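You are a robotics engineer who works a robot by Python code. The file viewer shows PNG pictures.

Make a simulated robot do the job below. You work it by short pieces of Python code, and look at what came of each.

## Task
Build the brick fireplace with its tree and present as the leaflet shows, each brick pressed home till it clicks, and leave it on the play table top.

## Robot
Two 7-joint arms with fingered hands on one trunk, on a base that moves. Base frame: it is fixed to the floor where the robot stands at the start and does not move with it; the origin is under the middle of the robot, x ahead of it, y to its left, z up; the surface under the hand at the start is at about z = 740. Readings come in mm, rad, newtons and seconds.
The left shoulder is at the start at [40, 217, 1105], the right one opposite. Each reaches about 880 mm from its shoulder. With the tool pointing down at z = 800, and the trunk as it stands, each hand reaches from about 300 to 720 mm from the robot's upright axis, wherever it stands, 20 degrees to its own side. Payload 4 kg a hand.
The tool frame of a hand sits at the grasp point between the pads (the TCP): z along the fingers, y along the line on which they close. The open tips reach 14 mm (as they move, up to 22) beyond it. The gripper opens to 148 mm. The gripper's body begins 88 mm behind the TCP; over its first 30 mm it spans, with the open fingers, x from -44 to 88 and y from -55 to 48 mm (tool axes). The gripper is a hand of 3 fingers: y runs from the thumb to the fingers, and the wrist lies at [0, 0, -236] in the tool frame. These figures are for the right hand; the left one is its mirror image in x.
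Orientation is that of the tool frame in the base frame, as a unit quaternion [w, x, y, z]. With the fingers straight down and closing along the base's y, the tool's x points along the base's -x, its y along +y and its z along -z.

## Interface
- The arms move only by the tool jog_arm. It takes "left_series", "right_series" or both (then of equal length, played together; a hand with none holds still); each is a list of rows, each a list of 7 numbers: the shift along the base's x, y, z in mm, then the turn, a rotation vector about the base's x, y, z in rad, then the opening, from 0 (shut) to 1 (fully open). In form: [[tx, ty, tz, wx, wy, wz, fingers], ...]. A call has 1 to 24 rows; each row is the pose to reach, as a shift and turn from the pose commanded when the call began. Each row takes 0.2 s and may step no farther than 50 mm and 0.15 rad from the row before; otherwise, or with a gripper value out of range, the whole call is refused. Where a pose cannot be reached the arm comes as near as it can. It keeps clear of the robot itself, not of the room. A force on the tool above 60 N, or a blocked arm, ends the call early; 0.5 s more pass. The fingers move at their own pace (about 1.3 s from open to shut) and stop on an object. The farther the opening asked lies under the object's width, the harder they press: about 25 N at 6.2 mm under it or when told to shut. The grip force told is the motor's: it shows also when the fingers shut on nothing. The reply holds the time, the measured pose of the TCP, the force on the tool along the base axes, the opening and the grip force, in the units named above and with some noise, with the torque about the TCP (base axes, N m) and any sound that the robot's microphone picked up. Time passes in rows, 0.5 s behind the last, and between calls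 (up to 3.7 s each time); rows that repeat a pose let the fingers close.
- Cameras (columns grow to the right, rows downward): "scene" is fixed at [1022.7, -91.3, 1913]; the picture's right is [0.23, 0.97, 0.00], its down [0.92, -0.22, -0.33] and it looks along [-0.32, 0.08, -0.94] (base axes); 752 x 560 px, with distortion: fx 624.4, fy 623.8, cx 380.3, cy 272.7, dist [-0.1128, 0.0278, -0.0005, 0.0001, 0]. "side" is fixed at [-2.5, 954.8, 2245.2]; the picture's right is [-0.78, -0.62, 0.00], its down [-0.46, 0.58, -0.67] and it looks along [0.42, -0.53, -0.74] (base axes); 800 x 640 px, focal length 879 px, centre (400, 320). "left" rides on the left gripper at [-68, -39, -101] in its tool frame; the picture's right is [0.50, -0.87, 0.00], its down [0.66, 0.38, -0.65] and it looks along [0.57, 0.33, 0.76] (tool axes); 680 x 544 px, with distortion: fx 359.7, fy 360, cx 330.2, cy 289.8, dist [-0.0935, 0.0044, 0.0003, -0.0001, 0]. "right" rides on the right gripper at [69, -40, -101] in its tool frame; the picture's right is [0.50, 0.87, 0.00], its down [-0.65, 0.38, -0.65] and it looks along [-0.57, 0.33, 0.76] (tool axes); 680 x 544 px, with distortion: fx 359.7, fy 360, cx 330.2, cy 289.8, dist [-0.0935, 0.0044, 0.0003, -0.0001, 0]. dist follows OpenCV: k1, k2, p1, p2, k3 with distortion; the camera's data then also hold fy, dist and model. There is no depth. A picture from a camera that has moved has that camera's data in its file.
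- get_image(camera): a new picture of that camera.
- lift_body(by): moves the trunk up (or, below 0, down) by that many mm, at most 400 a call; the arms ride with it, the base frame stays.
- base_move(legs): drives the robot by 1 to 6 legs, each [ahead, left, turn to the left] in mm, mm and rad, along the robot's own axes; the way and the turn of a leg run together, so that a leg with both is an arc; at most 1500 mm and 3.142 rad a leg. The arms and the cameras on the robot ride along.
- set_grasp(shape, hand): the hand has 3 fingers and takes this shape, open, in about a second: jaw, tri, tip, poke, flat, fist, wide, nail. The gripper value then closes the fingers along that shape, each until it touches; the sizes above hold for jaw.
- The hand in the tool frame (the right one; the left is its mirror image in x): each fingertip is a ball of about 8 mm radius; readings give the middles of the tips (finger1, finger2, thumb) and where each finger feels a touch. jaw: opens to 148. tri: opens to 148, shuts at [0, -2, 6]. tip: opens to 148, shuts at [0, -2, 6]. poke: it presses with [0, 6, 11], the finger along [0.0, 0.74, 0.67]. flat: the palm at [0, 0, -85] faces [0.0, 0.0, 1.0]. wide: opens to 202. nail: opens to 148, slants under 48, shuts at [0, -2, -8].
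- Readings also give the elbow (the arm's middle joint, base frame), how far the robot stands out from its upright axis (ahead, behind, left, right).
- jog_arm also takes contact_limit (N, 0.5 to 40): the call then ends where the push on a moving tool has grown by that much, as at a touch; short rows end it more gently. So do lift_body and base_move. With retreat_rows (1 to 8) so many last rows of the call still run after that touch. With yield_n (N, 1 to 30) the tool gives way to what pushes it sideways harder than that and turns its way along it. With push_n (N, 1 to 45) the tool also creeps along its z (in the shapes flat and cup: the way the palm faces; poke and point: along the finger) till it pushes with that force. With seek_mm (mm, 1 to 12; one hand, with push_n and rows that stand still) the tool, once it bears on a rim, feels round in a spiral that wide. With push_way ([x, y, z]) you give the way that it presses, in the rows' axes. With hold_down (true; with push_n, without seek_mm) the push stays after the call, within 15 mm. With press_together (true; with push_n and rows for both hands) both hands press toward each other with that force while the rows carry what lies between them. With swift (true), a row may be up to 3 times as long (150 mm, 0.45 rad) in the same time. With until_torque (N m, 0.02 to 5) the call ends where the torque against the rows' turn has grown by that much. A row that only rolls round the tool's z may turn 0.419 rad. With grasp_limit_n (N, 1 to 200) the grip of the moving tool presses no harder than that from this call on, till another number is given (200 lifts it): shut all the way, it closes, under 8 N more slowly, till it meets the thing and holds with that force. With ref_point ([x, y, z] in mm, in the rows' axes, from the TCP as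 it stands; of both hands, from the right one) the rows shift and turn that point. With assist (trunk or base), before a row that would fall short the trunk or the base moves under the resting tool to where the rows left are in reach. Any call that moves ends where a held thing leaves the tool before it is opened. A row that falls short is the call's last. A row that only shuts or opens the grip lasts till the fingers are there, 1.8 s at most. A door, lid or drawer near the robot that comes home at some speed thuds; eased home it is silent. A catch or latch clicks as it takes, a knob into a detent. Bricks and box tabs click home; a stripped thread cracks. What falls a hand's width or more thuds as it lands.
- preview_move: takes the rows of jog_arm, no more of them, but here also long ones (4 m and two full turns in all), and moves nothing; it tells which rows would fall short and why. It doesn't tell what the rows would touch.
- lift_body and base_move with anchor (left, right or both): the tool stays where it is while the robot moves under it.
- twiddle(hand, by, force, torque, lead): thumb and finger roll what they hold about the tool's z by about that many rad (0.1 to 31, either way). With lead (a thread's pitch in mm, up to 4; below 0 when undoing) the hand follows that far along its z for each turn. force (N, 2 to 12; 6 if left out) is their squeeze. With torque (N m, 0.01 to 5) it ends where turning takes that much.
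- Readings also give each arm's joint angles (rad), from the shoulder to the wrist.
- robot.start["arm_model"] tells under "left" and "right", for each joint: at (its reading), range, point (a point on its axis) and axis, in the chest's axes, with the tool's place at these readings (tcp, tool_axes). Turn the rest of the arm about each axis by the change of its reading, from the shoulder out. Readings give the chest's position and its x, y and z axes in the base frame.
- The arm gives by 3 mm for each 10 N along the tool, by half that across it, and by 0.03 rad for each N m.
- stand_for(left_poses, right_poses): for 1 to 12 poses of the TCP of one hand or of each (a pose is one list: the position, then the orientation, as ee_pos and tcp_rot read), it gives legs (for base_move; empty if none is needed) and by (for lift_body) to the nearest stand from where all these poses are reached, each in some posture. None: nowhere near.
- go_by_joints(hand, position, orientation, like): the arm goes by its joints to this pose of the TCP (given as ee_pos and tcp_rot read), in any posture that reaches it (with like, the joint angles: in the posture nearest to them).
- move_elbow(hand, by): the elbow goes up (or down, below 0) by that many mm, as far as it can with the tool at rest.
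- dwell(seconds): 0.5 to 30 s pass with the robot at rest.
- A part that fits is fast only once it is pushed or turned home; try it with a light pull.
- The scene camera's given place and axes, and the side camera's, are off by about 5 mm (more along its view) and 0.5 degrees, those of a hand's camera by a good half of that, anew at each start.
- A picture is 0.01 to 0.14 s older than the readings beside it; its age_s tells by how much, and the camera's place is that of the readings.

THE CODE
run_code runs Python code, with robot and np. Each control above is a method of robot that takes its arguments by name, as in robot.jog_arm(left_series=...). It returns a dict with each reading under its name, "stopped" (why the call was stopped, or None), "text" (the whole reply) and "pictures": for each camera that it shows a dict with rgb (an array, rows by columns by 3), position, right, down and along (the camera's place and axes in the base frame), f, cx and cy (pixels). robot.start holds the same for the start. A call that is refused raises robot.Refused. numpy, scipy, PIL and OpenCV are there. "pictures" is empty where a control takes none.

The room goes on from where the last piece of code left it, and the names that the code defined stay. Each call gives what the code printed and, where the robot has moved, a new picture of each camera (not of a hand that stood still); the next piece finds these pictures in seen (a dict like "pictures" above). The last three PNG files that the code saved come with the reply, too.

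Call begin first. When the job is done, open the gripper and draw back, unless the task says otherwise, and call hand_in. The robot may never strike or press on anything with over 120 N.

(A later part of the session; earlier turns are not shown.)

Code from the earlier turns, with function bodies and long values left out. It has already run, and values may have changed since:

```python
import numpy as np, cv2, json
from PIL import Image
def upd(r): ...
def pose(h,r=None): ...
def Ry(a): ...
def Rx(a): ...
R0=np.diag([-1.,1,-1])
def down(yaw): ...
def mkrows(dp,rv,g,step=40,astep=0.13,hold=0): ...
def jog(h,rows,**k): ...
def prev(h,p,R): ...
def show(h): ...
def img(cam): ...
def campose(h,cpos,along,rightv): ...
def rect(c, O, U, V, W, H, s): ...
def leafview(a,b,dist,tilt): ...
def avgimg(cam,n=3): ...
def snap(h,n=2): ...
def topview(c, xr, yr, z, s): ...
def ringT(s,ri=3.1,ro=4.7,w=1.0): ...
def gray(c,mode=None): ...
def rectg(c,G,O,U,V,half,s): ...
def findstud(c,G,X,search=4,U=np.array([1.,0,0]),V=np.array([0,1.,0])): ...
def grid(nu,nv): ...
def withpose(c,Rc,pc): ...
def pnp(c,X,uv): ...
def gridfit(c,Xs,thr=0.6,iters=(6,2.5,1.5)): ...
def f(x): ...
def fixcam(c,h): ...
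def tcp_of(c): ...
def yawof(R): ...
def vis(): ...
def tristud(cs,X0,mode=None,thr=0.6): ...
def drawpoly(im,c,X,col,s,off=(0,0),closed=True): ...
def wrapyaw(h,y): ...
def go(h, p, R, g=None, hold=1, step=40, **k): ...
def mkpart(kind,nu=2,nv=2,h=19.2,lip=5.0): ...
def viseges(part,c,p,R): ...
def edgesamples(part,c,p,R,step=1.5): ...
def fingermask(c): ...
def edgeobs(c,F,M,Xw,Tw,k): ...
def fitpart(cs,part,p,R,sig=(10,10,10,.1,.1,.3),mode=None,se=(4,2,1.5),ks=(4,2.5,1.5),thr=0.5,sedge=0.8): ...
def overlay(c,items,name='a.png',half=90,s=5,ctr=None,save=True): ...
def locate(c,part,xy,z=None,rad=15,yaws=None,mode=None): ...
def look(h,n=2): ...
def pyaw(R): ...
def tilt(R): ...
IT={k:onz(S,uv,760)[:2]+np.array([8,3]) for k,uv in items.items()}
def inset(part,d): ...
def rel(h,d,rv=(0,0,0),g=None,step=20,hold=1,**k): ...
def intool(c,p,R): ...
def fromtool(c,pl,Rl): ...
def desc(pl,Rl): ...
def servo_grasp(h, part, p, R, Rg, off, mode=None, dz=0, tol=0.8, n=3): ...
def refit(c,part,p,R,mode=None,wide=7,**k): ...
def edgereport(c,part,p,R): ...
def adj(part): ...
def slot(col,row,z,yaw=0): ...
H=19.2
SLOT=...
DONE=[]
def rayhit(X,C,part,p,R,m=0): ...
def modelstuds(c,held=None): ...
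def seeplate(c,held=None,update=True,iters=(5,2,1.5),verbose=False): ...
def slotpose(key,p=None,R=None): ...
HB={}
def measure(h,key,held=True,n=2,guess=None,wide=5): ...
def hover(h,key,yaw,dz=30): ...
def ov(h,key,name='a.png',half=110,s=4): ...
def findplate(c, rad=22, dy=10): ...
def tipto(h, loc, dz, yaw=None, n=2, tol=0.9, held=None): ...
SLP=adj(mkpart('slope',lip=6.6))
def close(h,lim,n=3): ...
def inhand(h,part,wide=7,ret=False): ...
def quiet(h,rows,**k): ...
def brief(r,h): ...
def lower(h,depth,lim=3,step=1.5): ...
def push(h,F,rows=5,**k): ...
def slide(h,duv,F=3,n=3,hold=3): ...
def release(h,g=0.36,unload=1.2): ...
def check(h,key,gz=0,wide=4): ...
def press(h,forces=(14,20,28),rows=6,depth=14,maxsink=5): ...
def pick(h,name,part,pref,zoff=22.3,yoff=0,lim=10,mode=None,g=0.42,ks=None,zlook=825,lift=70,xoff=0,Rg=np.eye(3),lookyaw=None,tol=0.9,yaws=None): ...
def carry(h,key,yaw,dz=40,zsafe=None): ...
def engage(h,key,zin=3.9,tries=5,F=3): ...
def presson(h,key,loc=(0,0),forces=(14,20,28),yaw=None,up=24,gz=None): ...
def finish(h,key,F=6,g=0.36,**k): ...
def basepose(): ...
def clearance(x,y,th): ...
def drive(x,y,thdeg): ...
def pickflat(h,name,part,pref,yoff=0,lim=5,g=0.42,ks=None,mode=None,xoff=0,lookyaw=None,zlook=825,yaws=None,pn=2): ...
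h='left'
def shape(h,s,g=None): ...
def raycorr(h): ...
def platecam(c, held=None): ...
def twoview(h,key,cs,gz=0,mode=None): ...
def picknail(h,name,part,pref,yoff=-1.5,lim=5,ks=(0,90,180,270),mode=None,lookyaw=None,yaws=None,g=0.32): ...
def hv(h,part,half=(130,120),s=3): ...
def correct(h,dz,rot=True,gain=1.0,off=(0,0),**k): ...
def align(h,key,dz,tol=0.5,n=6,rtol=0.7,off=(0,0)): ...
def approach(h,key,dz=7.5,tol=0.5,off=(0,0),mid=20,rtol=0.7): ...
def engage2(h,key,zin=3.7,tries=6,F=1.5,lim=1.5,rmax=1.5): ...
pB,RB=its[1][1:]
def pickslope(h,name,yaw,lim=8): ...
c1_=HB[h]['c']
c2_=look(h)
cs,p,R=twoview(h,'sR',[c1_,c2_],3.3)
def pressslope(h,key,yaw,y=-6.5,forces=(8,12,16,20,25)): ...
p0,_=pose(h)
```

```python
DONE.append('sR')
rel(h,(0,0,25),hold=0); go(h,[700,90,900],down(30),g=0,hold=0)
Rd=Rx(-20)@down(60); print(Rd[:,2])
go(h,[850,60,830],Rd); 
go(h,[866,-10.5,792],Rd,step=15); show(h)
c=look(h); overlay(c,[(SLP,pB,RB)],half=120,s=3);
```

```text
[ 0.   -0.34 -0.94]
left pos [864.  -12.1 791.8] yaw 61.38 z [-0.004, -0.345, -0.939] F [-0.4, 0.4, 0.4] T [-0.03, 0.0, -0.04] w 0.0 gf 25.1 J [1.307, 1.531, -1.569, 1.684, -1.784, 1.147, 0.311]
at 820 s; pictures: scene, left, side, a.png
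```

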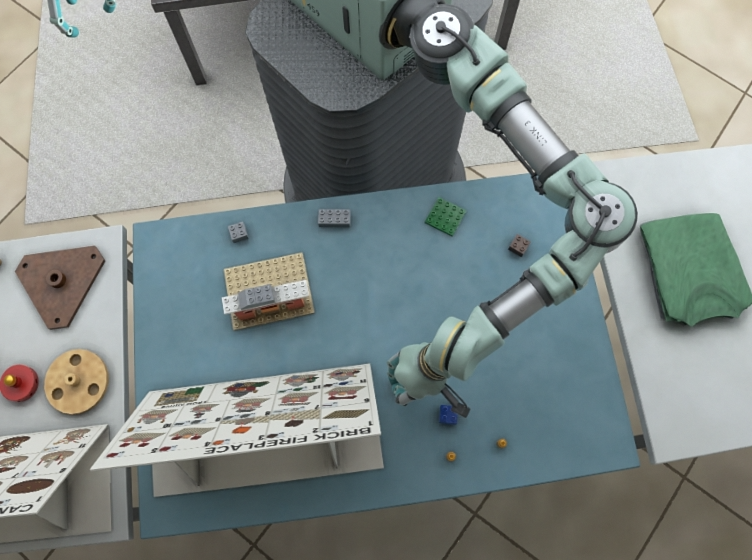

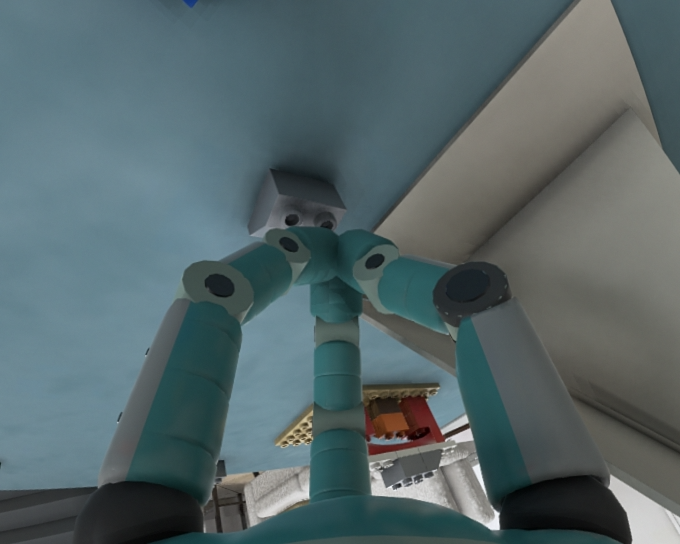

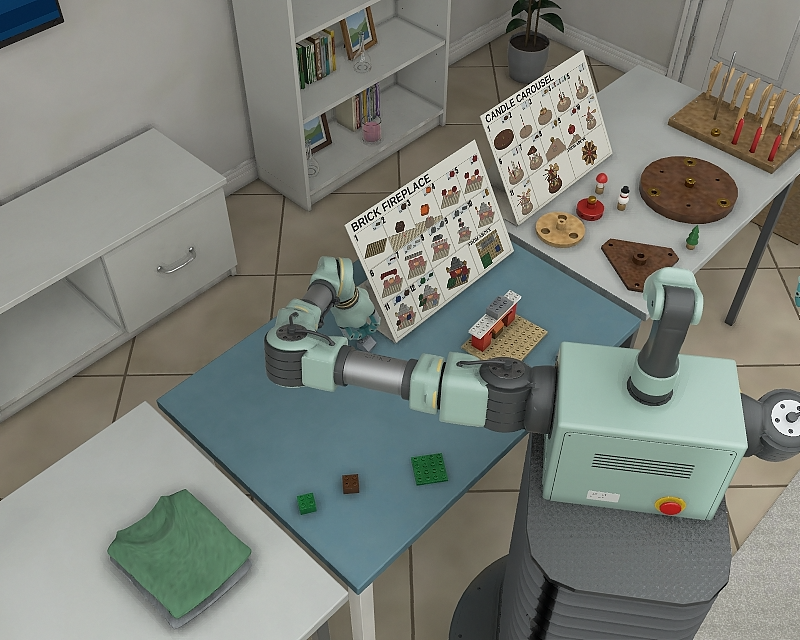

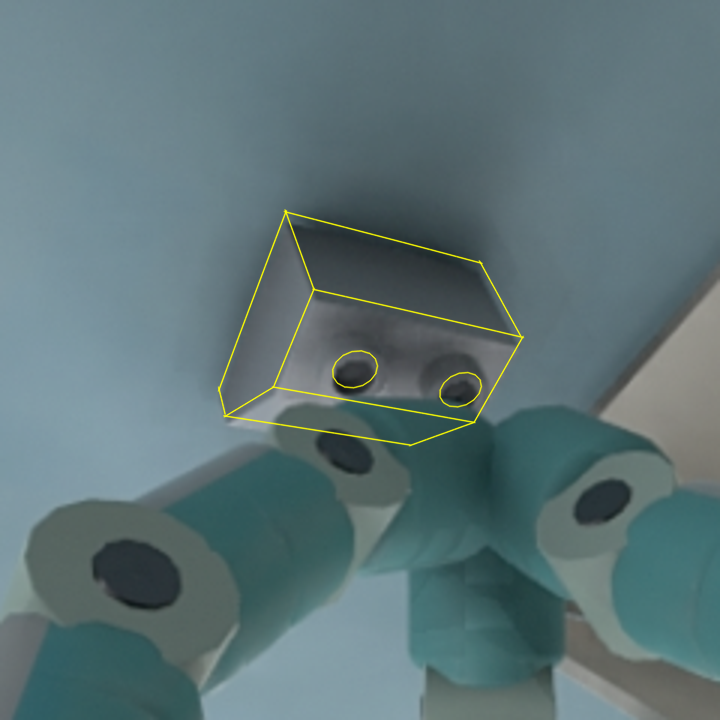

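```python
p,R,info=fitpart(c,SLP,pB,RB,sig=(5,5,1,.003,.003,.1)); pt,Rt=tcp_of(c); tgt=p+R@np.array([0,7.5,0])+[0,-3.5,0]; d=tgt-pt; print(p,d); rel(h,(d[0],d[1],0))
lower(h,18,2,1.5); push(h,3,3)
rows=mkrows(np.array([-20,95,0.]),np.zeros(3),0,5,hold=1); r=quiet(h,rows,push_n=3,push_way=[0,0,-1]); brief(r,h)
rel(h,(0,0,40),step=10); go(h,[840,90,830],down(20),g=0.6); jog(h,[[0,0,0,0,0,0,0.6]]*2)
c=look(h); p,R,info=locate(c,SLP,(842,85),yaws=np.arange(0,360,2),rad=25); print(p,pyaw(R),info); overlay(c,[(SLP,p,R)],half=70,s=4);
```

```text
[856.61  -8.97 739.95] [ -0.34   0.34 -52.06]
   z 778.4 F [-0.4, -0.5, 0.2] w 0.0 gf 19.9 ['touch']
   z 778.6 F [-0.1, 0.14, 2.95] w 0.0 gf 4.9 []
   z 778.0 F [0.0, -1.6, 3.3] w 0.0 gf 17.2 []
[851.52  88.82 739.21] 96.2960943822622 {'ns': 2, 'srms': 0.02, 'ne': 54, 'emed': 0.25, 'q': 0.69, 'sc': 0.44}
at 833 s; pictures: scene, left, side, a.png
```

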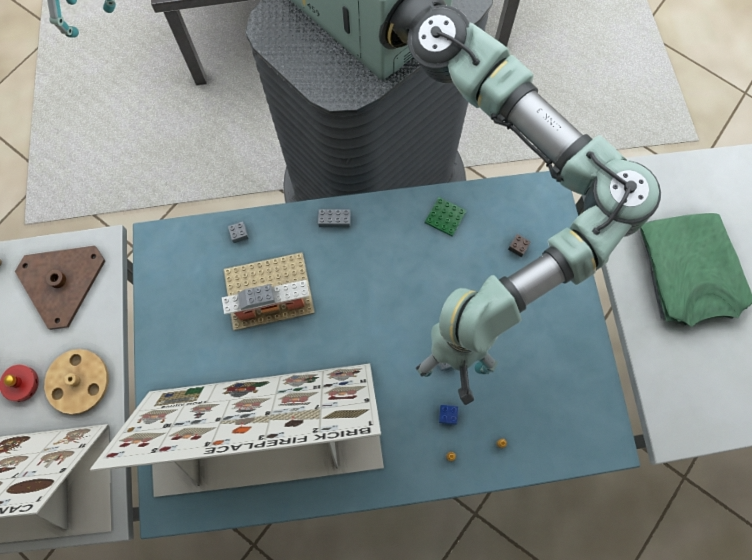

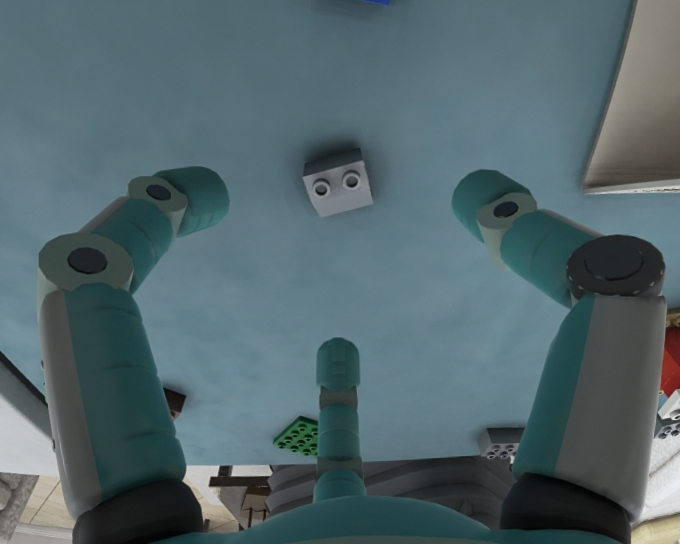

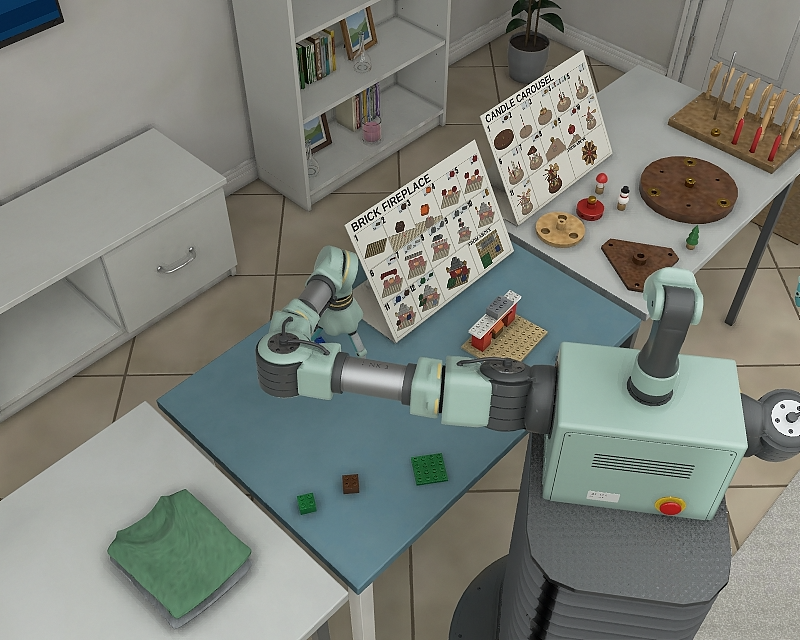

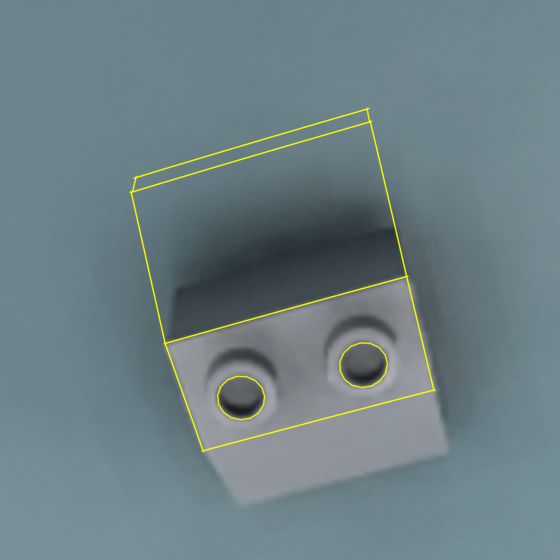

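```python
p,R,info=locate(c,SLP,(836,87),yaws=np.arange(-110,-60,2),rad=10); print(p,pyaw(R),info); IT['slB']=p[:2]
ps,Rs=slotpose('sL'); Rt=Rs@Rx(-11)@R0; print(yawof(Rt),Rt[:,2]); print(prev(h,ps+[0,0,20],Rt)[:300])
pickslope(h,'slB',-83.7); show(h); hv(h,SLP,half=90,s=4)
```

```text
[835.91  87.01 739.75] -83.65619605929098 {'ns': 2, 'srms': 0.06, 'ne': 126, 'emed': 0.14, 'q': 0.69, 'sc': 0.44}
179.5745853368007 [ 0.    0.19 -0.98]
every row is in reach
left fingertips at the last pose, as now bent (base frame): [[609.0, -210.0, 817.0], [700.0, -210.0, 817.0], [655.0, -133.0, 832.0]]
found [834.8   87.51 739.56] -83.48230304166401 {'ns': 2, 'srms': 0.12, 'ne': 150, 'emed': 0.25, 'q': 0.79, 'sc': 0.58}
  servo [ -3.11  -0.1  -25.48] [-0.01  0.34 -0.2 ] {'ns': 2, 'srms': 0.09, 'ne': 143, 'emed': 0.23, 'q': 0.81}
  servo [ 1.09  0.24 -1.94] [ 0.3  -0.32 -0.27] {'ns': 2, 'srms': 0.11, 'ne': 139, 'emed': 0.25, 'q': 0.8}
  servo [-0.5   0.65 -0.36] [-0.11  0.13 -0.3 ] {'ns': 2, 'srms': 0.1, 'ne': 136, 'emed': 0.28, 'q': 0.81}
  servo [-0.15 -0.58  0.12] [-0.11 -0.01  0.18] {'ns': 2, 'srms': 0.09, 'ne': 133, 'emed': 0.26, 'q': 0.81}
   z 754.9 F [-0.6, -0.2, -0.2] w 58.7 gf 0.1 ['touch']
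in tool [-0.89  2.5  16.54] yaw 0.2 tilt [-0.17 -0.53]
   closed w 30.0 gf 8.4 F [0.12, -0.19, 0.49] tips [[-22.1, 11.4, 6.7], [21.3, 12.2, 6.0], [-0.3, -18.7, 5.2]] touch [[-15.8, 10.9, 6.1], [16.5, 11.6, 5.8], [0.6, -14.2, 9.0]]
   in tool [ 0.17  1.28 15.98] yaw -1.5 tilt [-0.17 -2.36] {'ns': 2, 'srms': 0.06, 'ne': 101, 'emed': 0.16, 'q': 0.81}
   in tool [-0.3   1.08 16.53] yaw -1.5 tilt [-1.07 -6.92] {'ns': 2, 'srms': 0.04, 'ne': 86, 'emed': 0.14, 'q': 0.79}
   in tool [-0.13  1.64 16.83] yaw -1.6 tilt [-0.78 -8.14] {'ns': 2, 'srms': 0.06, 'ne': 87, 'emed': 0.14, 'q': 0.79}
   in tool [-0.12  1.64 16.83] yaw -1.6 tilt [-0.77 -8.16] {'ns': 2, 'srms': 0.05, 'ne': 86, 'emed': 0.15, 'q': 0.79}
27.9 [[-21.5, 10.5, 5.6], [20.7, 12.3, 6.2], [-0.4, -17.0, 5.1]] [[-15.2, 10.6, 6.1], [15.6, 10.4, 5.8], [-0.3, -11.4, 10.5]]
left pos [832.7  87.1 762.8] yaw -84.08 z [-0.002, 0.004, -1.0] F [-0.5, 0.2, -0.9] T [0.0, -0.02, 0.01] w 27.9 gf 8.3 J [0.909, 1.599, -1.26, 1.831, -2.073, 1.449, -2.15]
at 852 s; pictures: scene, left, side, a.png
```

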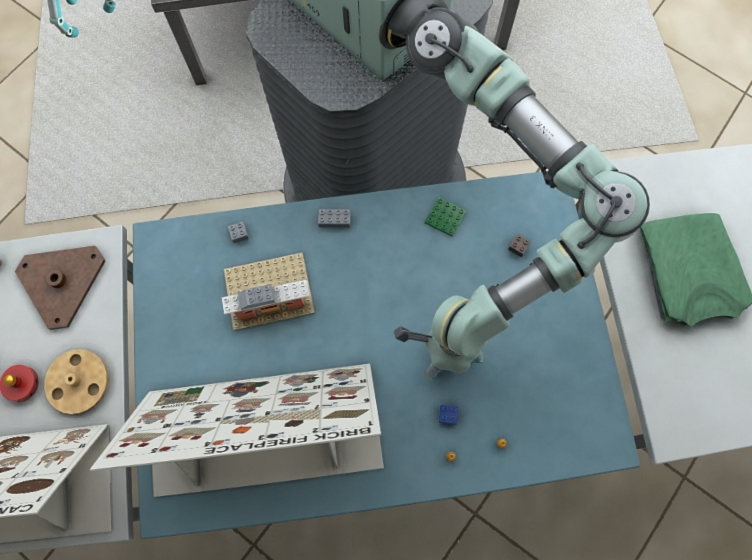

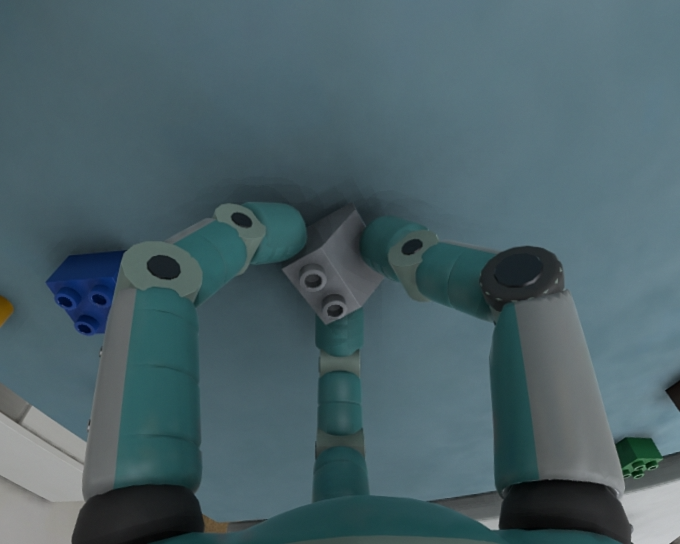

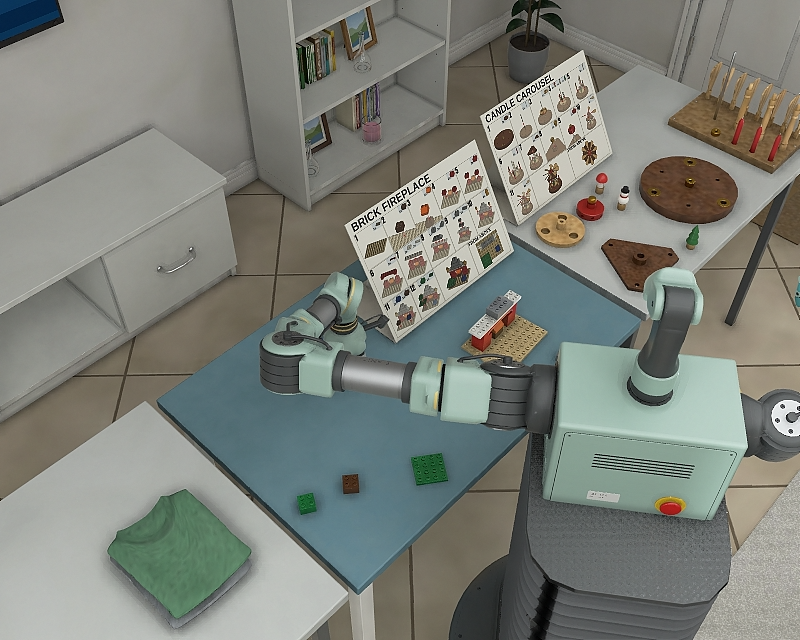

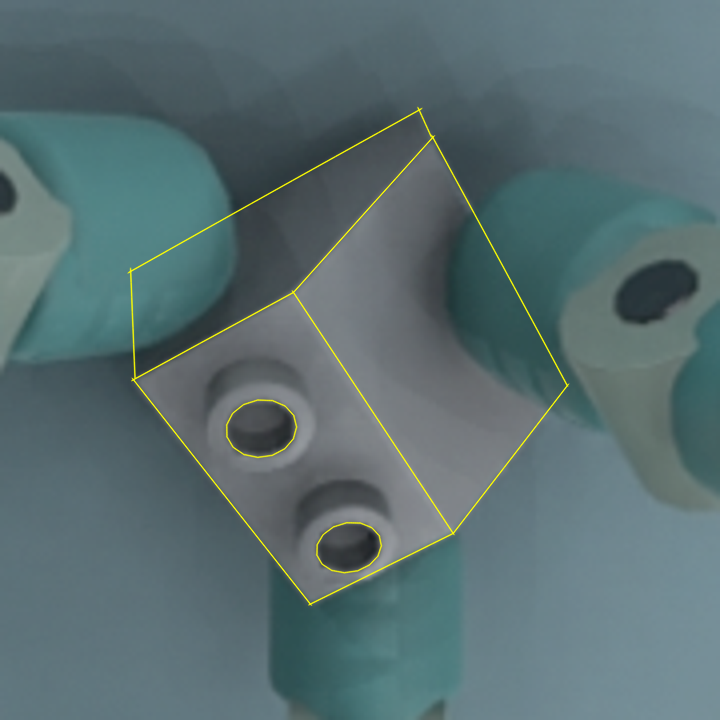

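```python
rel(h,(-20,20,125),step=18,hold=0); go(h,[750,110,890],down(30),step=25,hold=0); go(h,[680,40,895],down(140),step=25,hold=0); inhand(h,SLP)
pt,Rt=hover(h,'sL',178,40); r=go(h,pt,Rt,step=20); show(h)
measure(h,'sL'); correct(h,26,off=(-2.5,0)); measure(h,'sL'); correct(h,9,off=(-2,0))
align(h,'sL',7.0,off=(-0.8,-0.1),tol=0.55,rtol=1.0,n=4)
lower(h,5,2,0.9); e,er=measure(h,'sL'); print(raycorr(h)); ov(h,'sL')
```

```text
in tool [ 0.42  2.08 17.67] yaw -1.3 tilt [-0.43 -8.76] {'ns': 2, 'srms': 0.02, 'ne': 85, 'emed': 0.13, 'q': 0.84}
left pos [ 654.  -184.9  864.8] yaw -179.02 z [0.013, 0.146, -0.989] F [-0.2, -0.4, -0.5] T [-0.04, 0.01, 0.0] w 27.8 gf 7.7 J [1.377, 0.766, -1.272, 1.784, -2.564, 2.433, 2.702]
 err uvz [ 1.98 -0.58 39.35] rot [ 0.37 -1.43 -0.42] | b 2 0.03 83 0.13 | pl 56 0.09 [0.2, 2.5, -1.5] 0.09 | in tool [ 0.48  2.34 17.68] yaw -1.6 tilt [-0.47 -9.72]
 err uvz [-2.38 -0.01 26.59] rot [-0.23 -0.46  0.17] | b 2 0.04 85 0.13 | pl 54 0.11 [0.9, -1.4, 0.2] -0.04 | in tool [ 0.45  2.46 17.73] yaw -1.5 tilt [-0.57 -9.98]
 err uvz [-2.72 -1.96  8.71] rot [-0.43  0.25  0.15] | b 2 0.03 78 0.14 | pl 54 0.1 [0.2, 0.5, 0.4] -0.03 | in tool [ 0.19  2.27 17.46] yaw -1.6 tilt [-0.78 -9.84]
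 err uvz [-1.04 -0.74  7.36] rot [-0.46  0.16  0.08] | b 2 0.03 81 0.14 | pl 53 0.11 [0.9, 0.7, 0.9] 0.07 | in tool [ 0.11  2.24 17.37] yaw -1.6 tilt [-0.82 -9.84]
 err uvz [-0.53  0.41  7.29] rot [-0.3   0.24  0.11] | b 2 0.04 81 0.16 | pl 56 0.1 [-0.9, -0.3, 0.1] -0.04 | in tool [ 0.31  2.3  17.54] yaw -1.6 tilt [-0.64 -9.79]
 err uvz [-1.32  0.41  6.58] rot [-0.26  0.22  0.12] | b 2 0.04 82 0.16 | pl 53 0.11 [0.2, 0.6, -0.3] -0.02 | in tool [ 0.32  2.3  17.55] yaw -1.6 tilt [-0.65 -9.78]
 err uvz [-0.27  0.03  6.86] rot [-0.34  0.21  0.12] | b 2 0.03 81 0.15 | pl 56 0.1 [-1.0, 0.2, -0.6] -0.02 | in tool [ 0.27  2.29 17.51] yaw -1.6 tilt [-0.67 -9.82]
   z 829.9 F [0.3, -0.1, 2.3] w 28.6 gf 7.6 ['touch']
 err uvz [-0.06 -0.13  3.55] rot [-0.11 -0.95 -0.05] | b 2 0.01 86 0.13 | pl 54 0.1 [0.8, 1.1, -0.6] 0.23 | in tool [ 0.58  1.62 17.32] yaw -1.5 tilt [ -0.53 -10.96]
[-0.03  0.01  3.32]
at 869 s; pictures: scene, left, side, a.png
```

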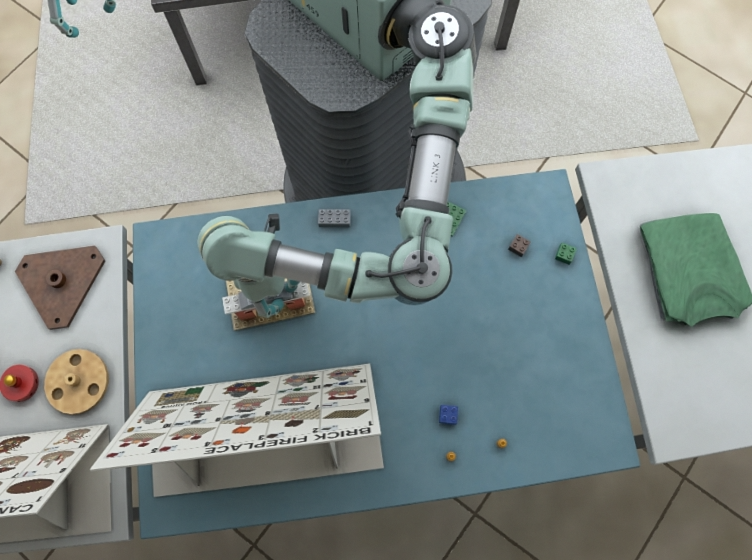

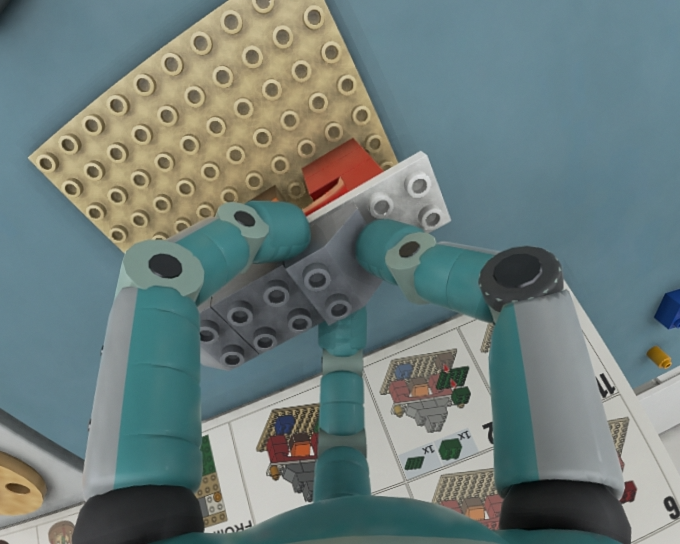

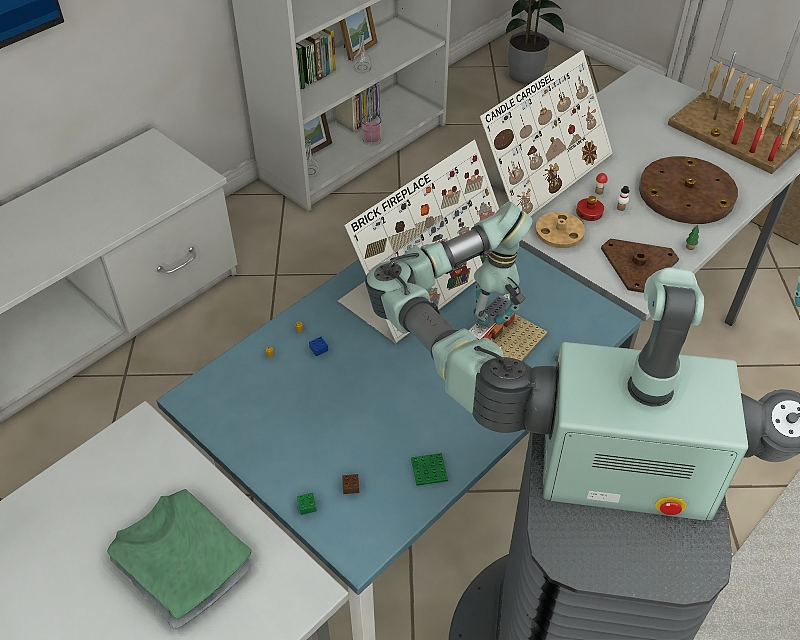

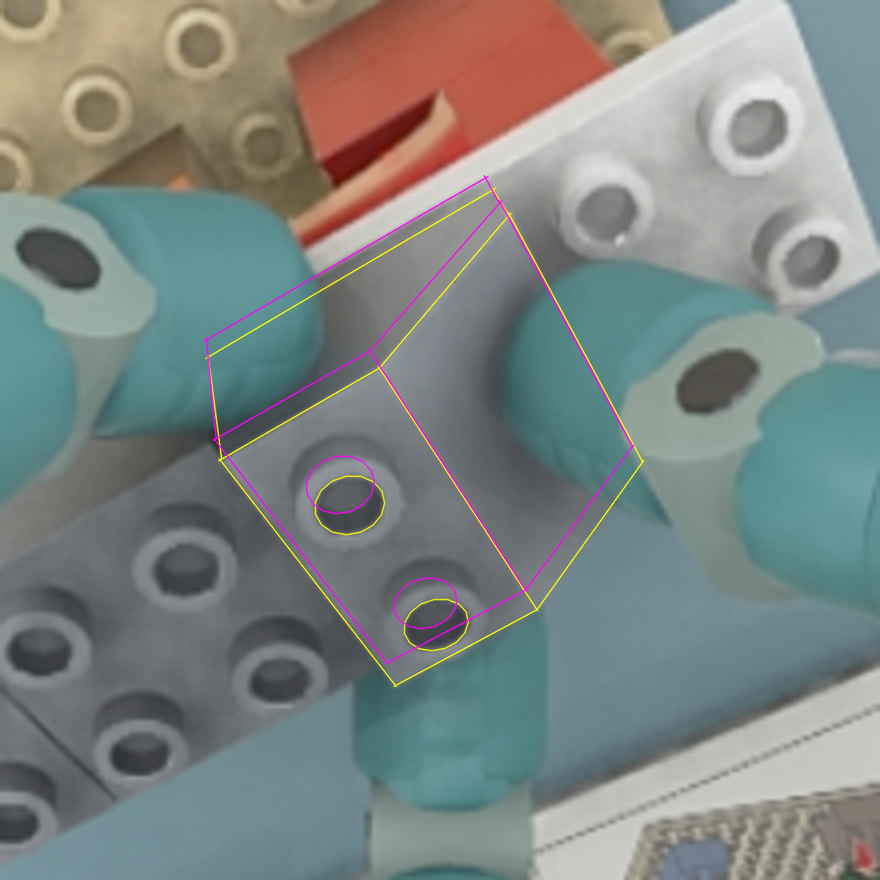

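```python
push(h,4); release(h,0.36,unload=1.2); rel(h,(0,0,36),step=10); jog(h,[[0,0,0,0,0,0,0.6]]*2); check(h,'sL',3.3); rc=raycorr(h); print(rc)
assert np.hypot(*rc[:2])<0.6 and rc[2]<4
p0,_=pose(h); go(h,p0,down(119.5))
ok=pressslope(h,'sL',119.5,y=-5.2); ov(h,'sL')
if ok: DONE.append('sL')
```

```text
z 829.5 F [0.51, 0.33, 3.2] w 28.9 gf 8.6 []
   z 829.7 F [-0.39, 0.22, 1.23] w 53.8 gf 0.0 []
 err uvz [0.03 0.18 3.14] rot [ 0.26 -0.49  0.06] | b 2 0.04 126 0.12 | pl 50 0.1 [-0.0, -0.4, -0.3] -0.12 
[-0.01  0.    3.54]
   z 848.4 F [0.2, -0.3, 0.2] w 0.1 gf 25.2 ['touch']
   z 847.4 F [0.21, 0.95, 6.36] w 0.1 gf 25.4 []
   z 846.5 F [0.63, 1.82, 10.31] w 0.1 gf 24.7 []
   z 844.2 F [0.43, 2.13, 12.32] w 0.1 gf 24.7 []
   z 843.7 F [0.6, 2.37, 17.85] w 0.1 gf 24.6 []
   z 843.6 F [0.51, 2.71, 23.02] w 0.1 gf 24.7 ['heard: click']
[[-5.3, 2.3, 7.7], [4.1, 3.4, 4.3], [0.0, -5.2, 5.8]] None
 err uvz [ 0.22  0.11 -0.64] rot [ 0.25  0.61 -0.02] | b 2 0.07 116 0.23 | pl 47 0.09 [1.1, -0.3, -0.3] -0.08 
True [-0.    0.1  -0.23]
at 893 s; pictures: scene, left, side, a.png
```

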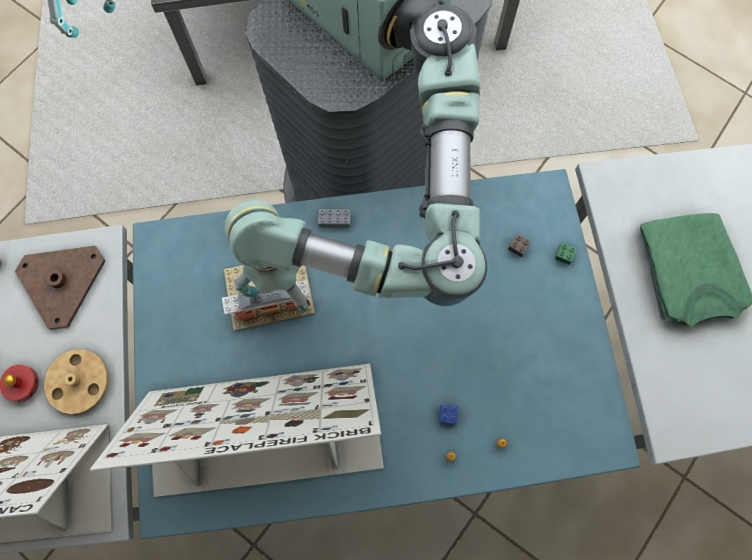

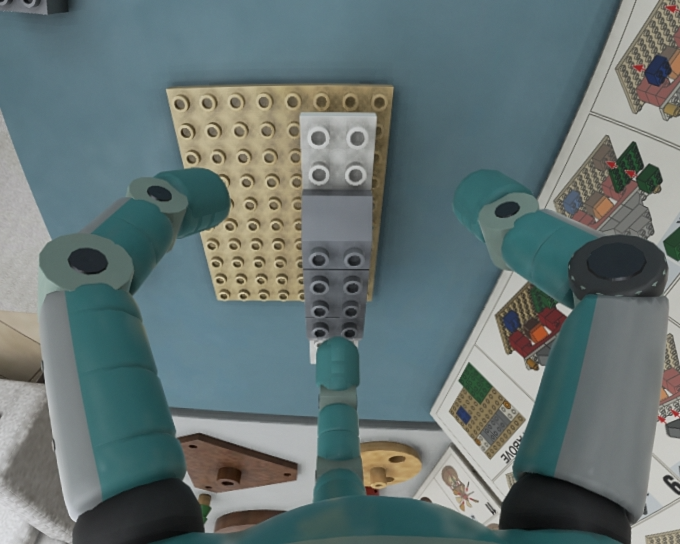

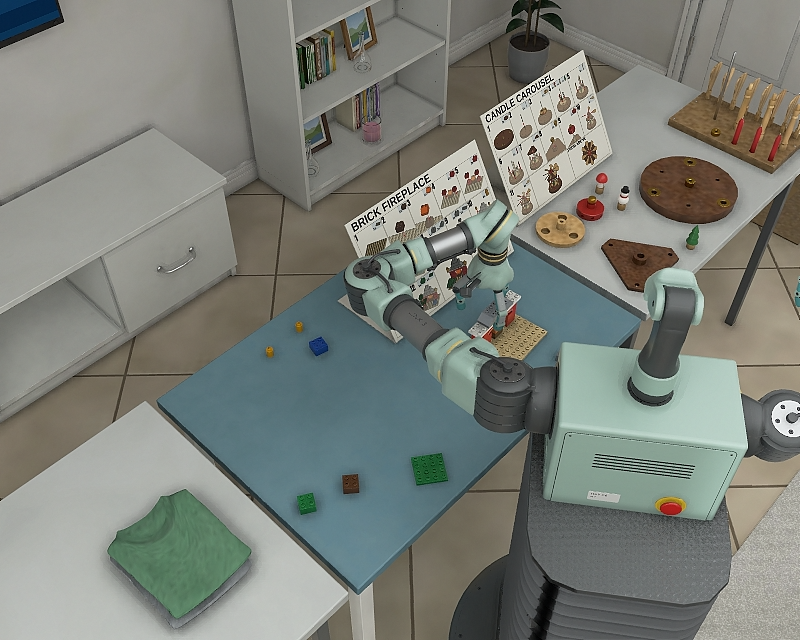

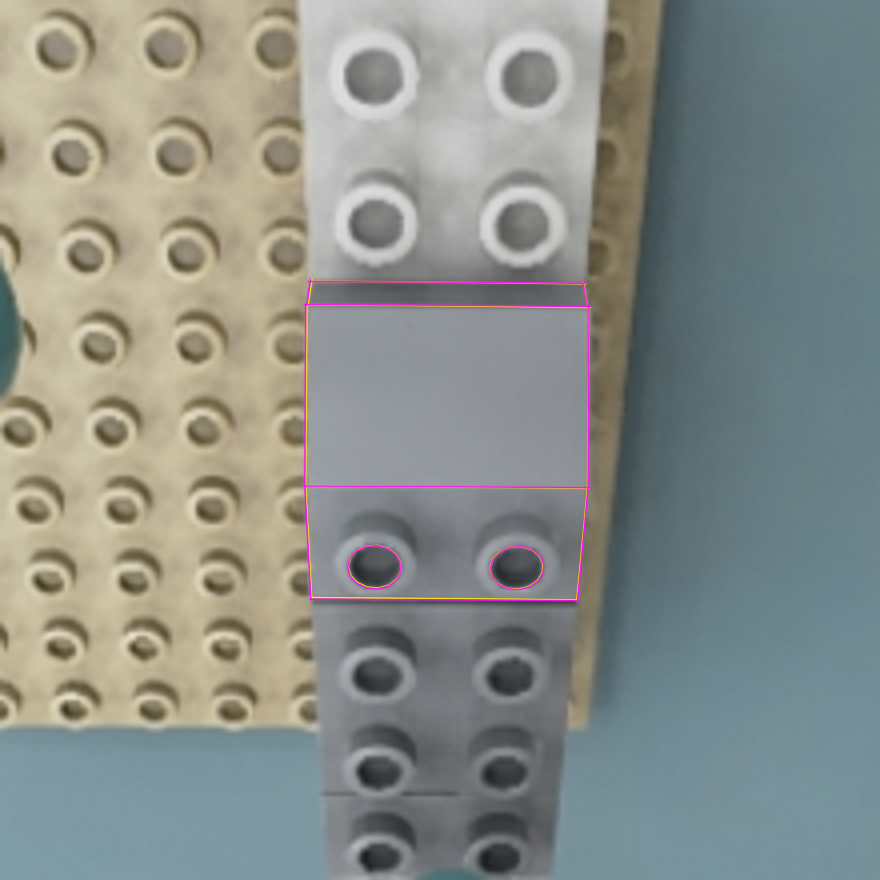

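```python
c=robot.get_image(camera='scene')['pictures']['scene']; Image.fromarray(c['rgb']).resize((1504,1120),Image.BICUBIC).save('a.png')
```

```text
at 893 s; pictures: a.png
```

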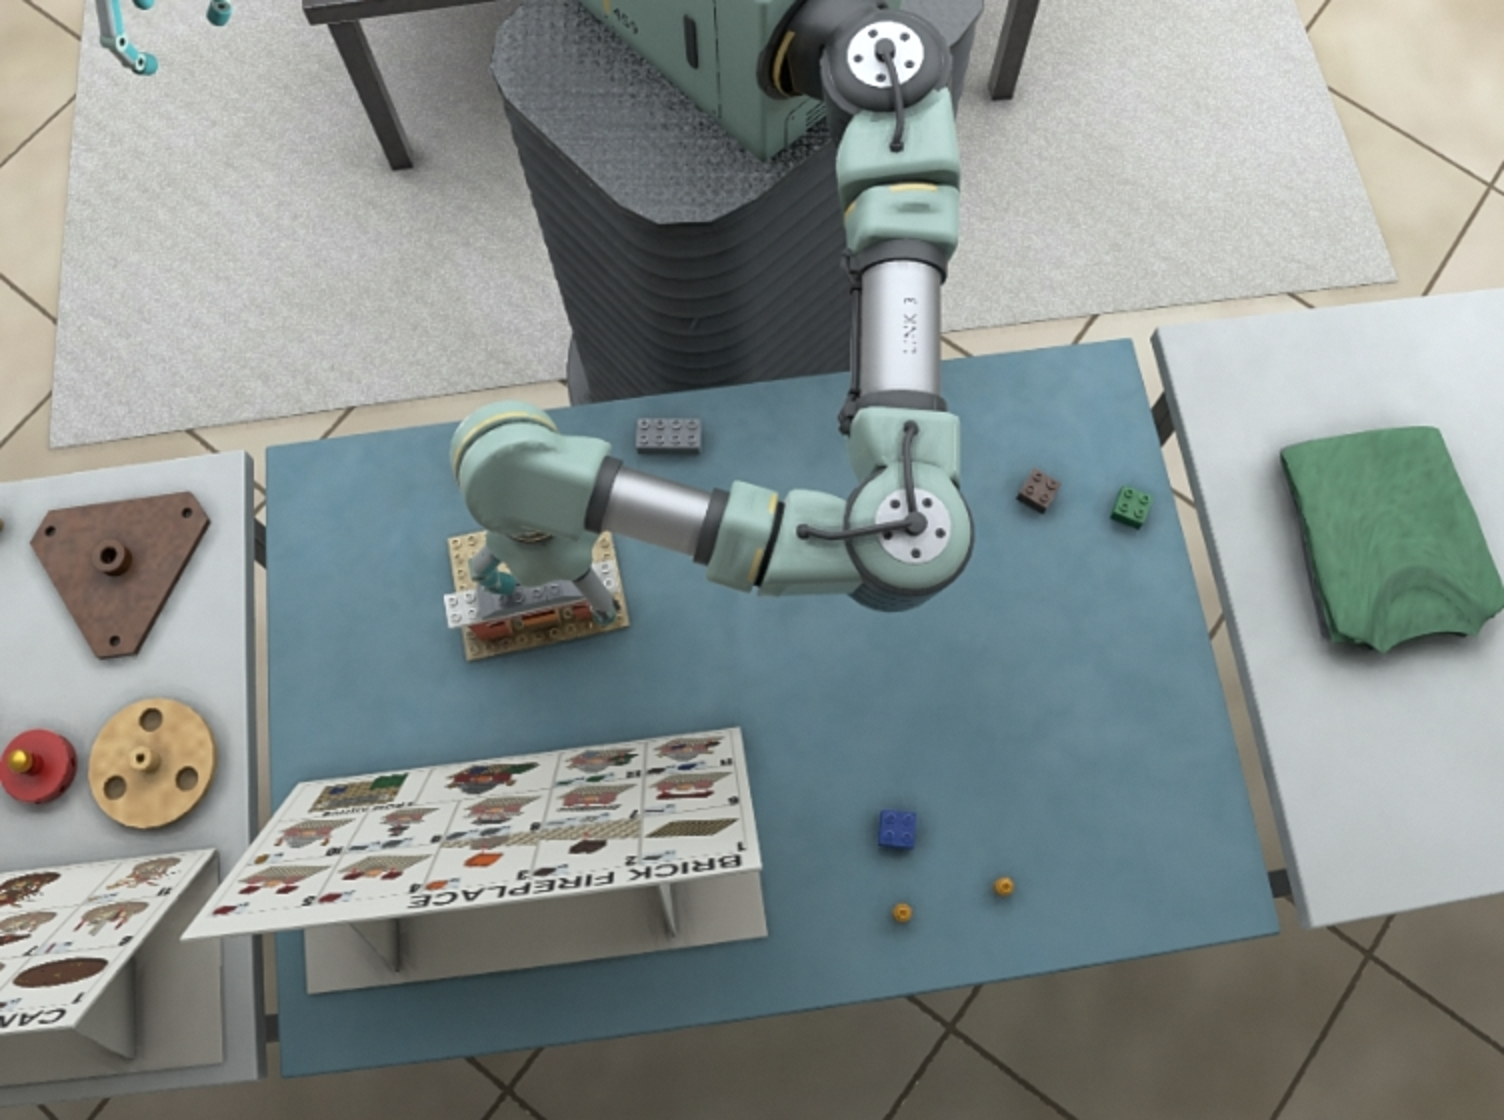

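```python
h='left'
print(pose(h)[0])
print(prev(h,[498,-58,830],down(90))[:600])
print(prev(h,[498,-58,761],down(90))[:600])
print(prev(h,[483,-254,761],down(90))[:600])
print(prev(h,[655,-214,860],down(90))[:600])
```

```text
[ 656.5 -176.2  861.4]
left hand would fall short: row 4 (row 4: joint 4 at its end (1 is at the shoulder); short by 18.0 mm and 0.052 rad; the last pose is in reach with the trunk moved by 100.0 mm; with assist the robot looks for a place from which the rows are in reach)
left fingertips at the last pose, as now bent (base frame): [[472.0, -14.0, 824.0], [472.0, -104.0, 824.0], [551.0, -59.0, 824.0]]
every row is in reach
left fingertips at the last pose, as now bent (base frame): [[472.0, -14.0, 755.0], [472.0, -104.0, 755.0], [551.0, -59.0, 755.0]]
every row is in reach
left fingertips at the last pose, as now bent (base frame): [[457.0, -210.0, 755.0], [457.0, -300.0, 755.0], [536.0, -255.0, 755.0]]
every row is in reach
left fingertips at the last pose, as now bent (base frame): [[629.0, -170.0, 854.0], [629.0, -260.0, 854.0], [708.0, -215.0, 854.0]]
at 893 s; pictures: scene, side
```

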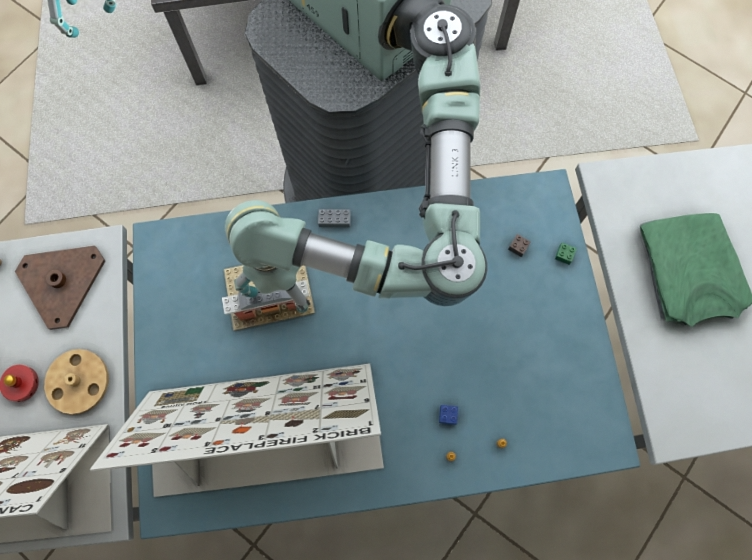

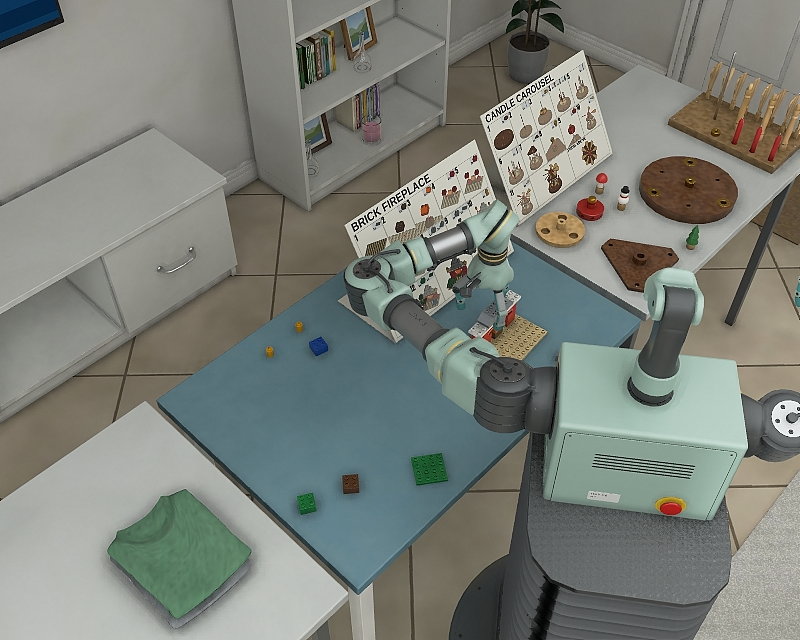

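```python
r=upd(robot.lift_body(by=110)); print(r['stopped'], pose(h)[0], [k for k in r.keys()])
print(prev(h,[498,-58,835],down(90))[:600])
print(prev(h,[498,-58,761],down(90))[:600])
print(prev(h,[655,-214,860],down(90))[:600])
print(r['text'][:1500])
```

```text
None [ 656.9 -177.2  970.5] ['stopped', 'text', 'time_s', 'left_ee_pos', 'left_tcp_rot', 'left_contact_force', 'left_ft_torque', 'left_grip_width', 'left_grip_force', 'left_shape', 'left_fingertips', 'left_joint angles', 'left_elbow', 'right_ee_pos', 'right_tcp_rot', 'right_contact_force', 'right_ft_torque', 'right_grip_width', 'right_grip_force', 'right_shape', 'right_fingertips', 'right_joint angles', 'right_elbow', 'trunk travel left (down, up)', 'robot x, y, heading', 'stands out', 'chest position', 'chest axes', 'pictures']
every row is in reach
left fingertips at the last pose, as now bent (base frame): [[472.0, -13.0, 829.0], [472.0, -103.0, 830.0], [551.0, -58.0, 830.0]]
every row is in reach
left fingertips at the last pose, as now bent (base frame): [[472.0, -13.0, 755.0], [472.0, -103.0, 756.0], [551.0, -58.0, 756.0]]
every row is in reach
left fingertips at the last pose, as now bent (base frame): [[629.0, -169.0, 854.0], [629.0, -259.0, 855.0], [708.0, -214.0, 855.0]]
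time_s: 895.0
left_ee_pos: [656.9, -177.2, 970.5]
left_tcp_rot: [-0.001, 0.866, -0.501, -0.002]
left_contact_force: [0.5, -0.8, 0.2]
left_ft_torque: [0.0, -0.03, -0.02]
left_grip_width: 88.4
left_grip_force: 0.1
left_shape: jaw
left_fingertips: [[-45.0, 25.6, 5.9], [44.7, 25.5, 5.8], [0.0, -53.3, 6.3]]
left_joint angles: [1.408, 0.89, -1.335, 1.925, -2.365, 2.114, 1.862]
left_elbow: [749.1, 84.7, 1177.7]
right_ee_pos: [78.7, -440.9, 1103.1]
right_tcp_rot: [0.0, 0.501, 0.866, 0.001]
right_contact_force: [-0.3, 0.5, -0.3]
right_ft_torque: [-0.05, 0.02, 0.0]
right_grip_width: 73.7
right_grip_force: 0.1
right_shape: jaw
right_fingertips: [[39.2, 21.9, 5.9], [-38.3, 21.2, 6.5], [0.3, -45.3, 6.1]]
right_joint angles: [1.991, 1.194, -1.663, 1.967, -2.096, 2.211, 1.581]
right_elbow: [-192.3, -335.2, 1275.3]
trunk travel left (down, up): [-383.0, 122.0]
robot x, y, heading: [184.8, 96.9, -1.051]
stands out: [546.0, 276.0, 562.0, 606.0]
chest position: [201.0, 90.5, 1210.9]
chest axes: [[0.4972, -0.8676, -0.0112], [0.8676, 0.4972, -0.0067], [0.0114, -0.0064, 0.9999]]
at 895 s; pictures: scene, right, left, side
```

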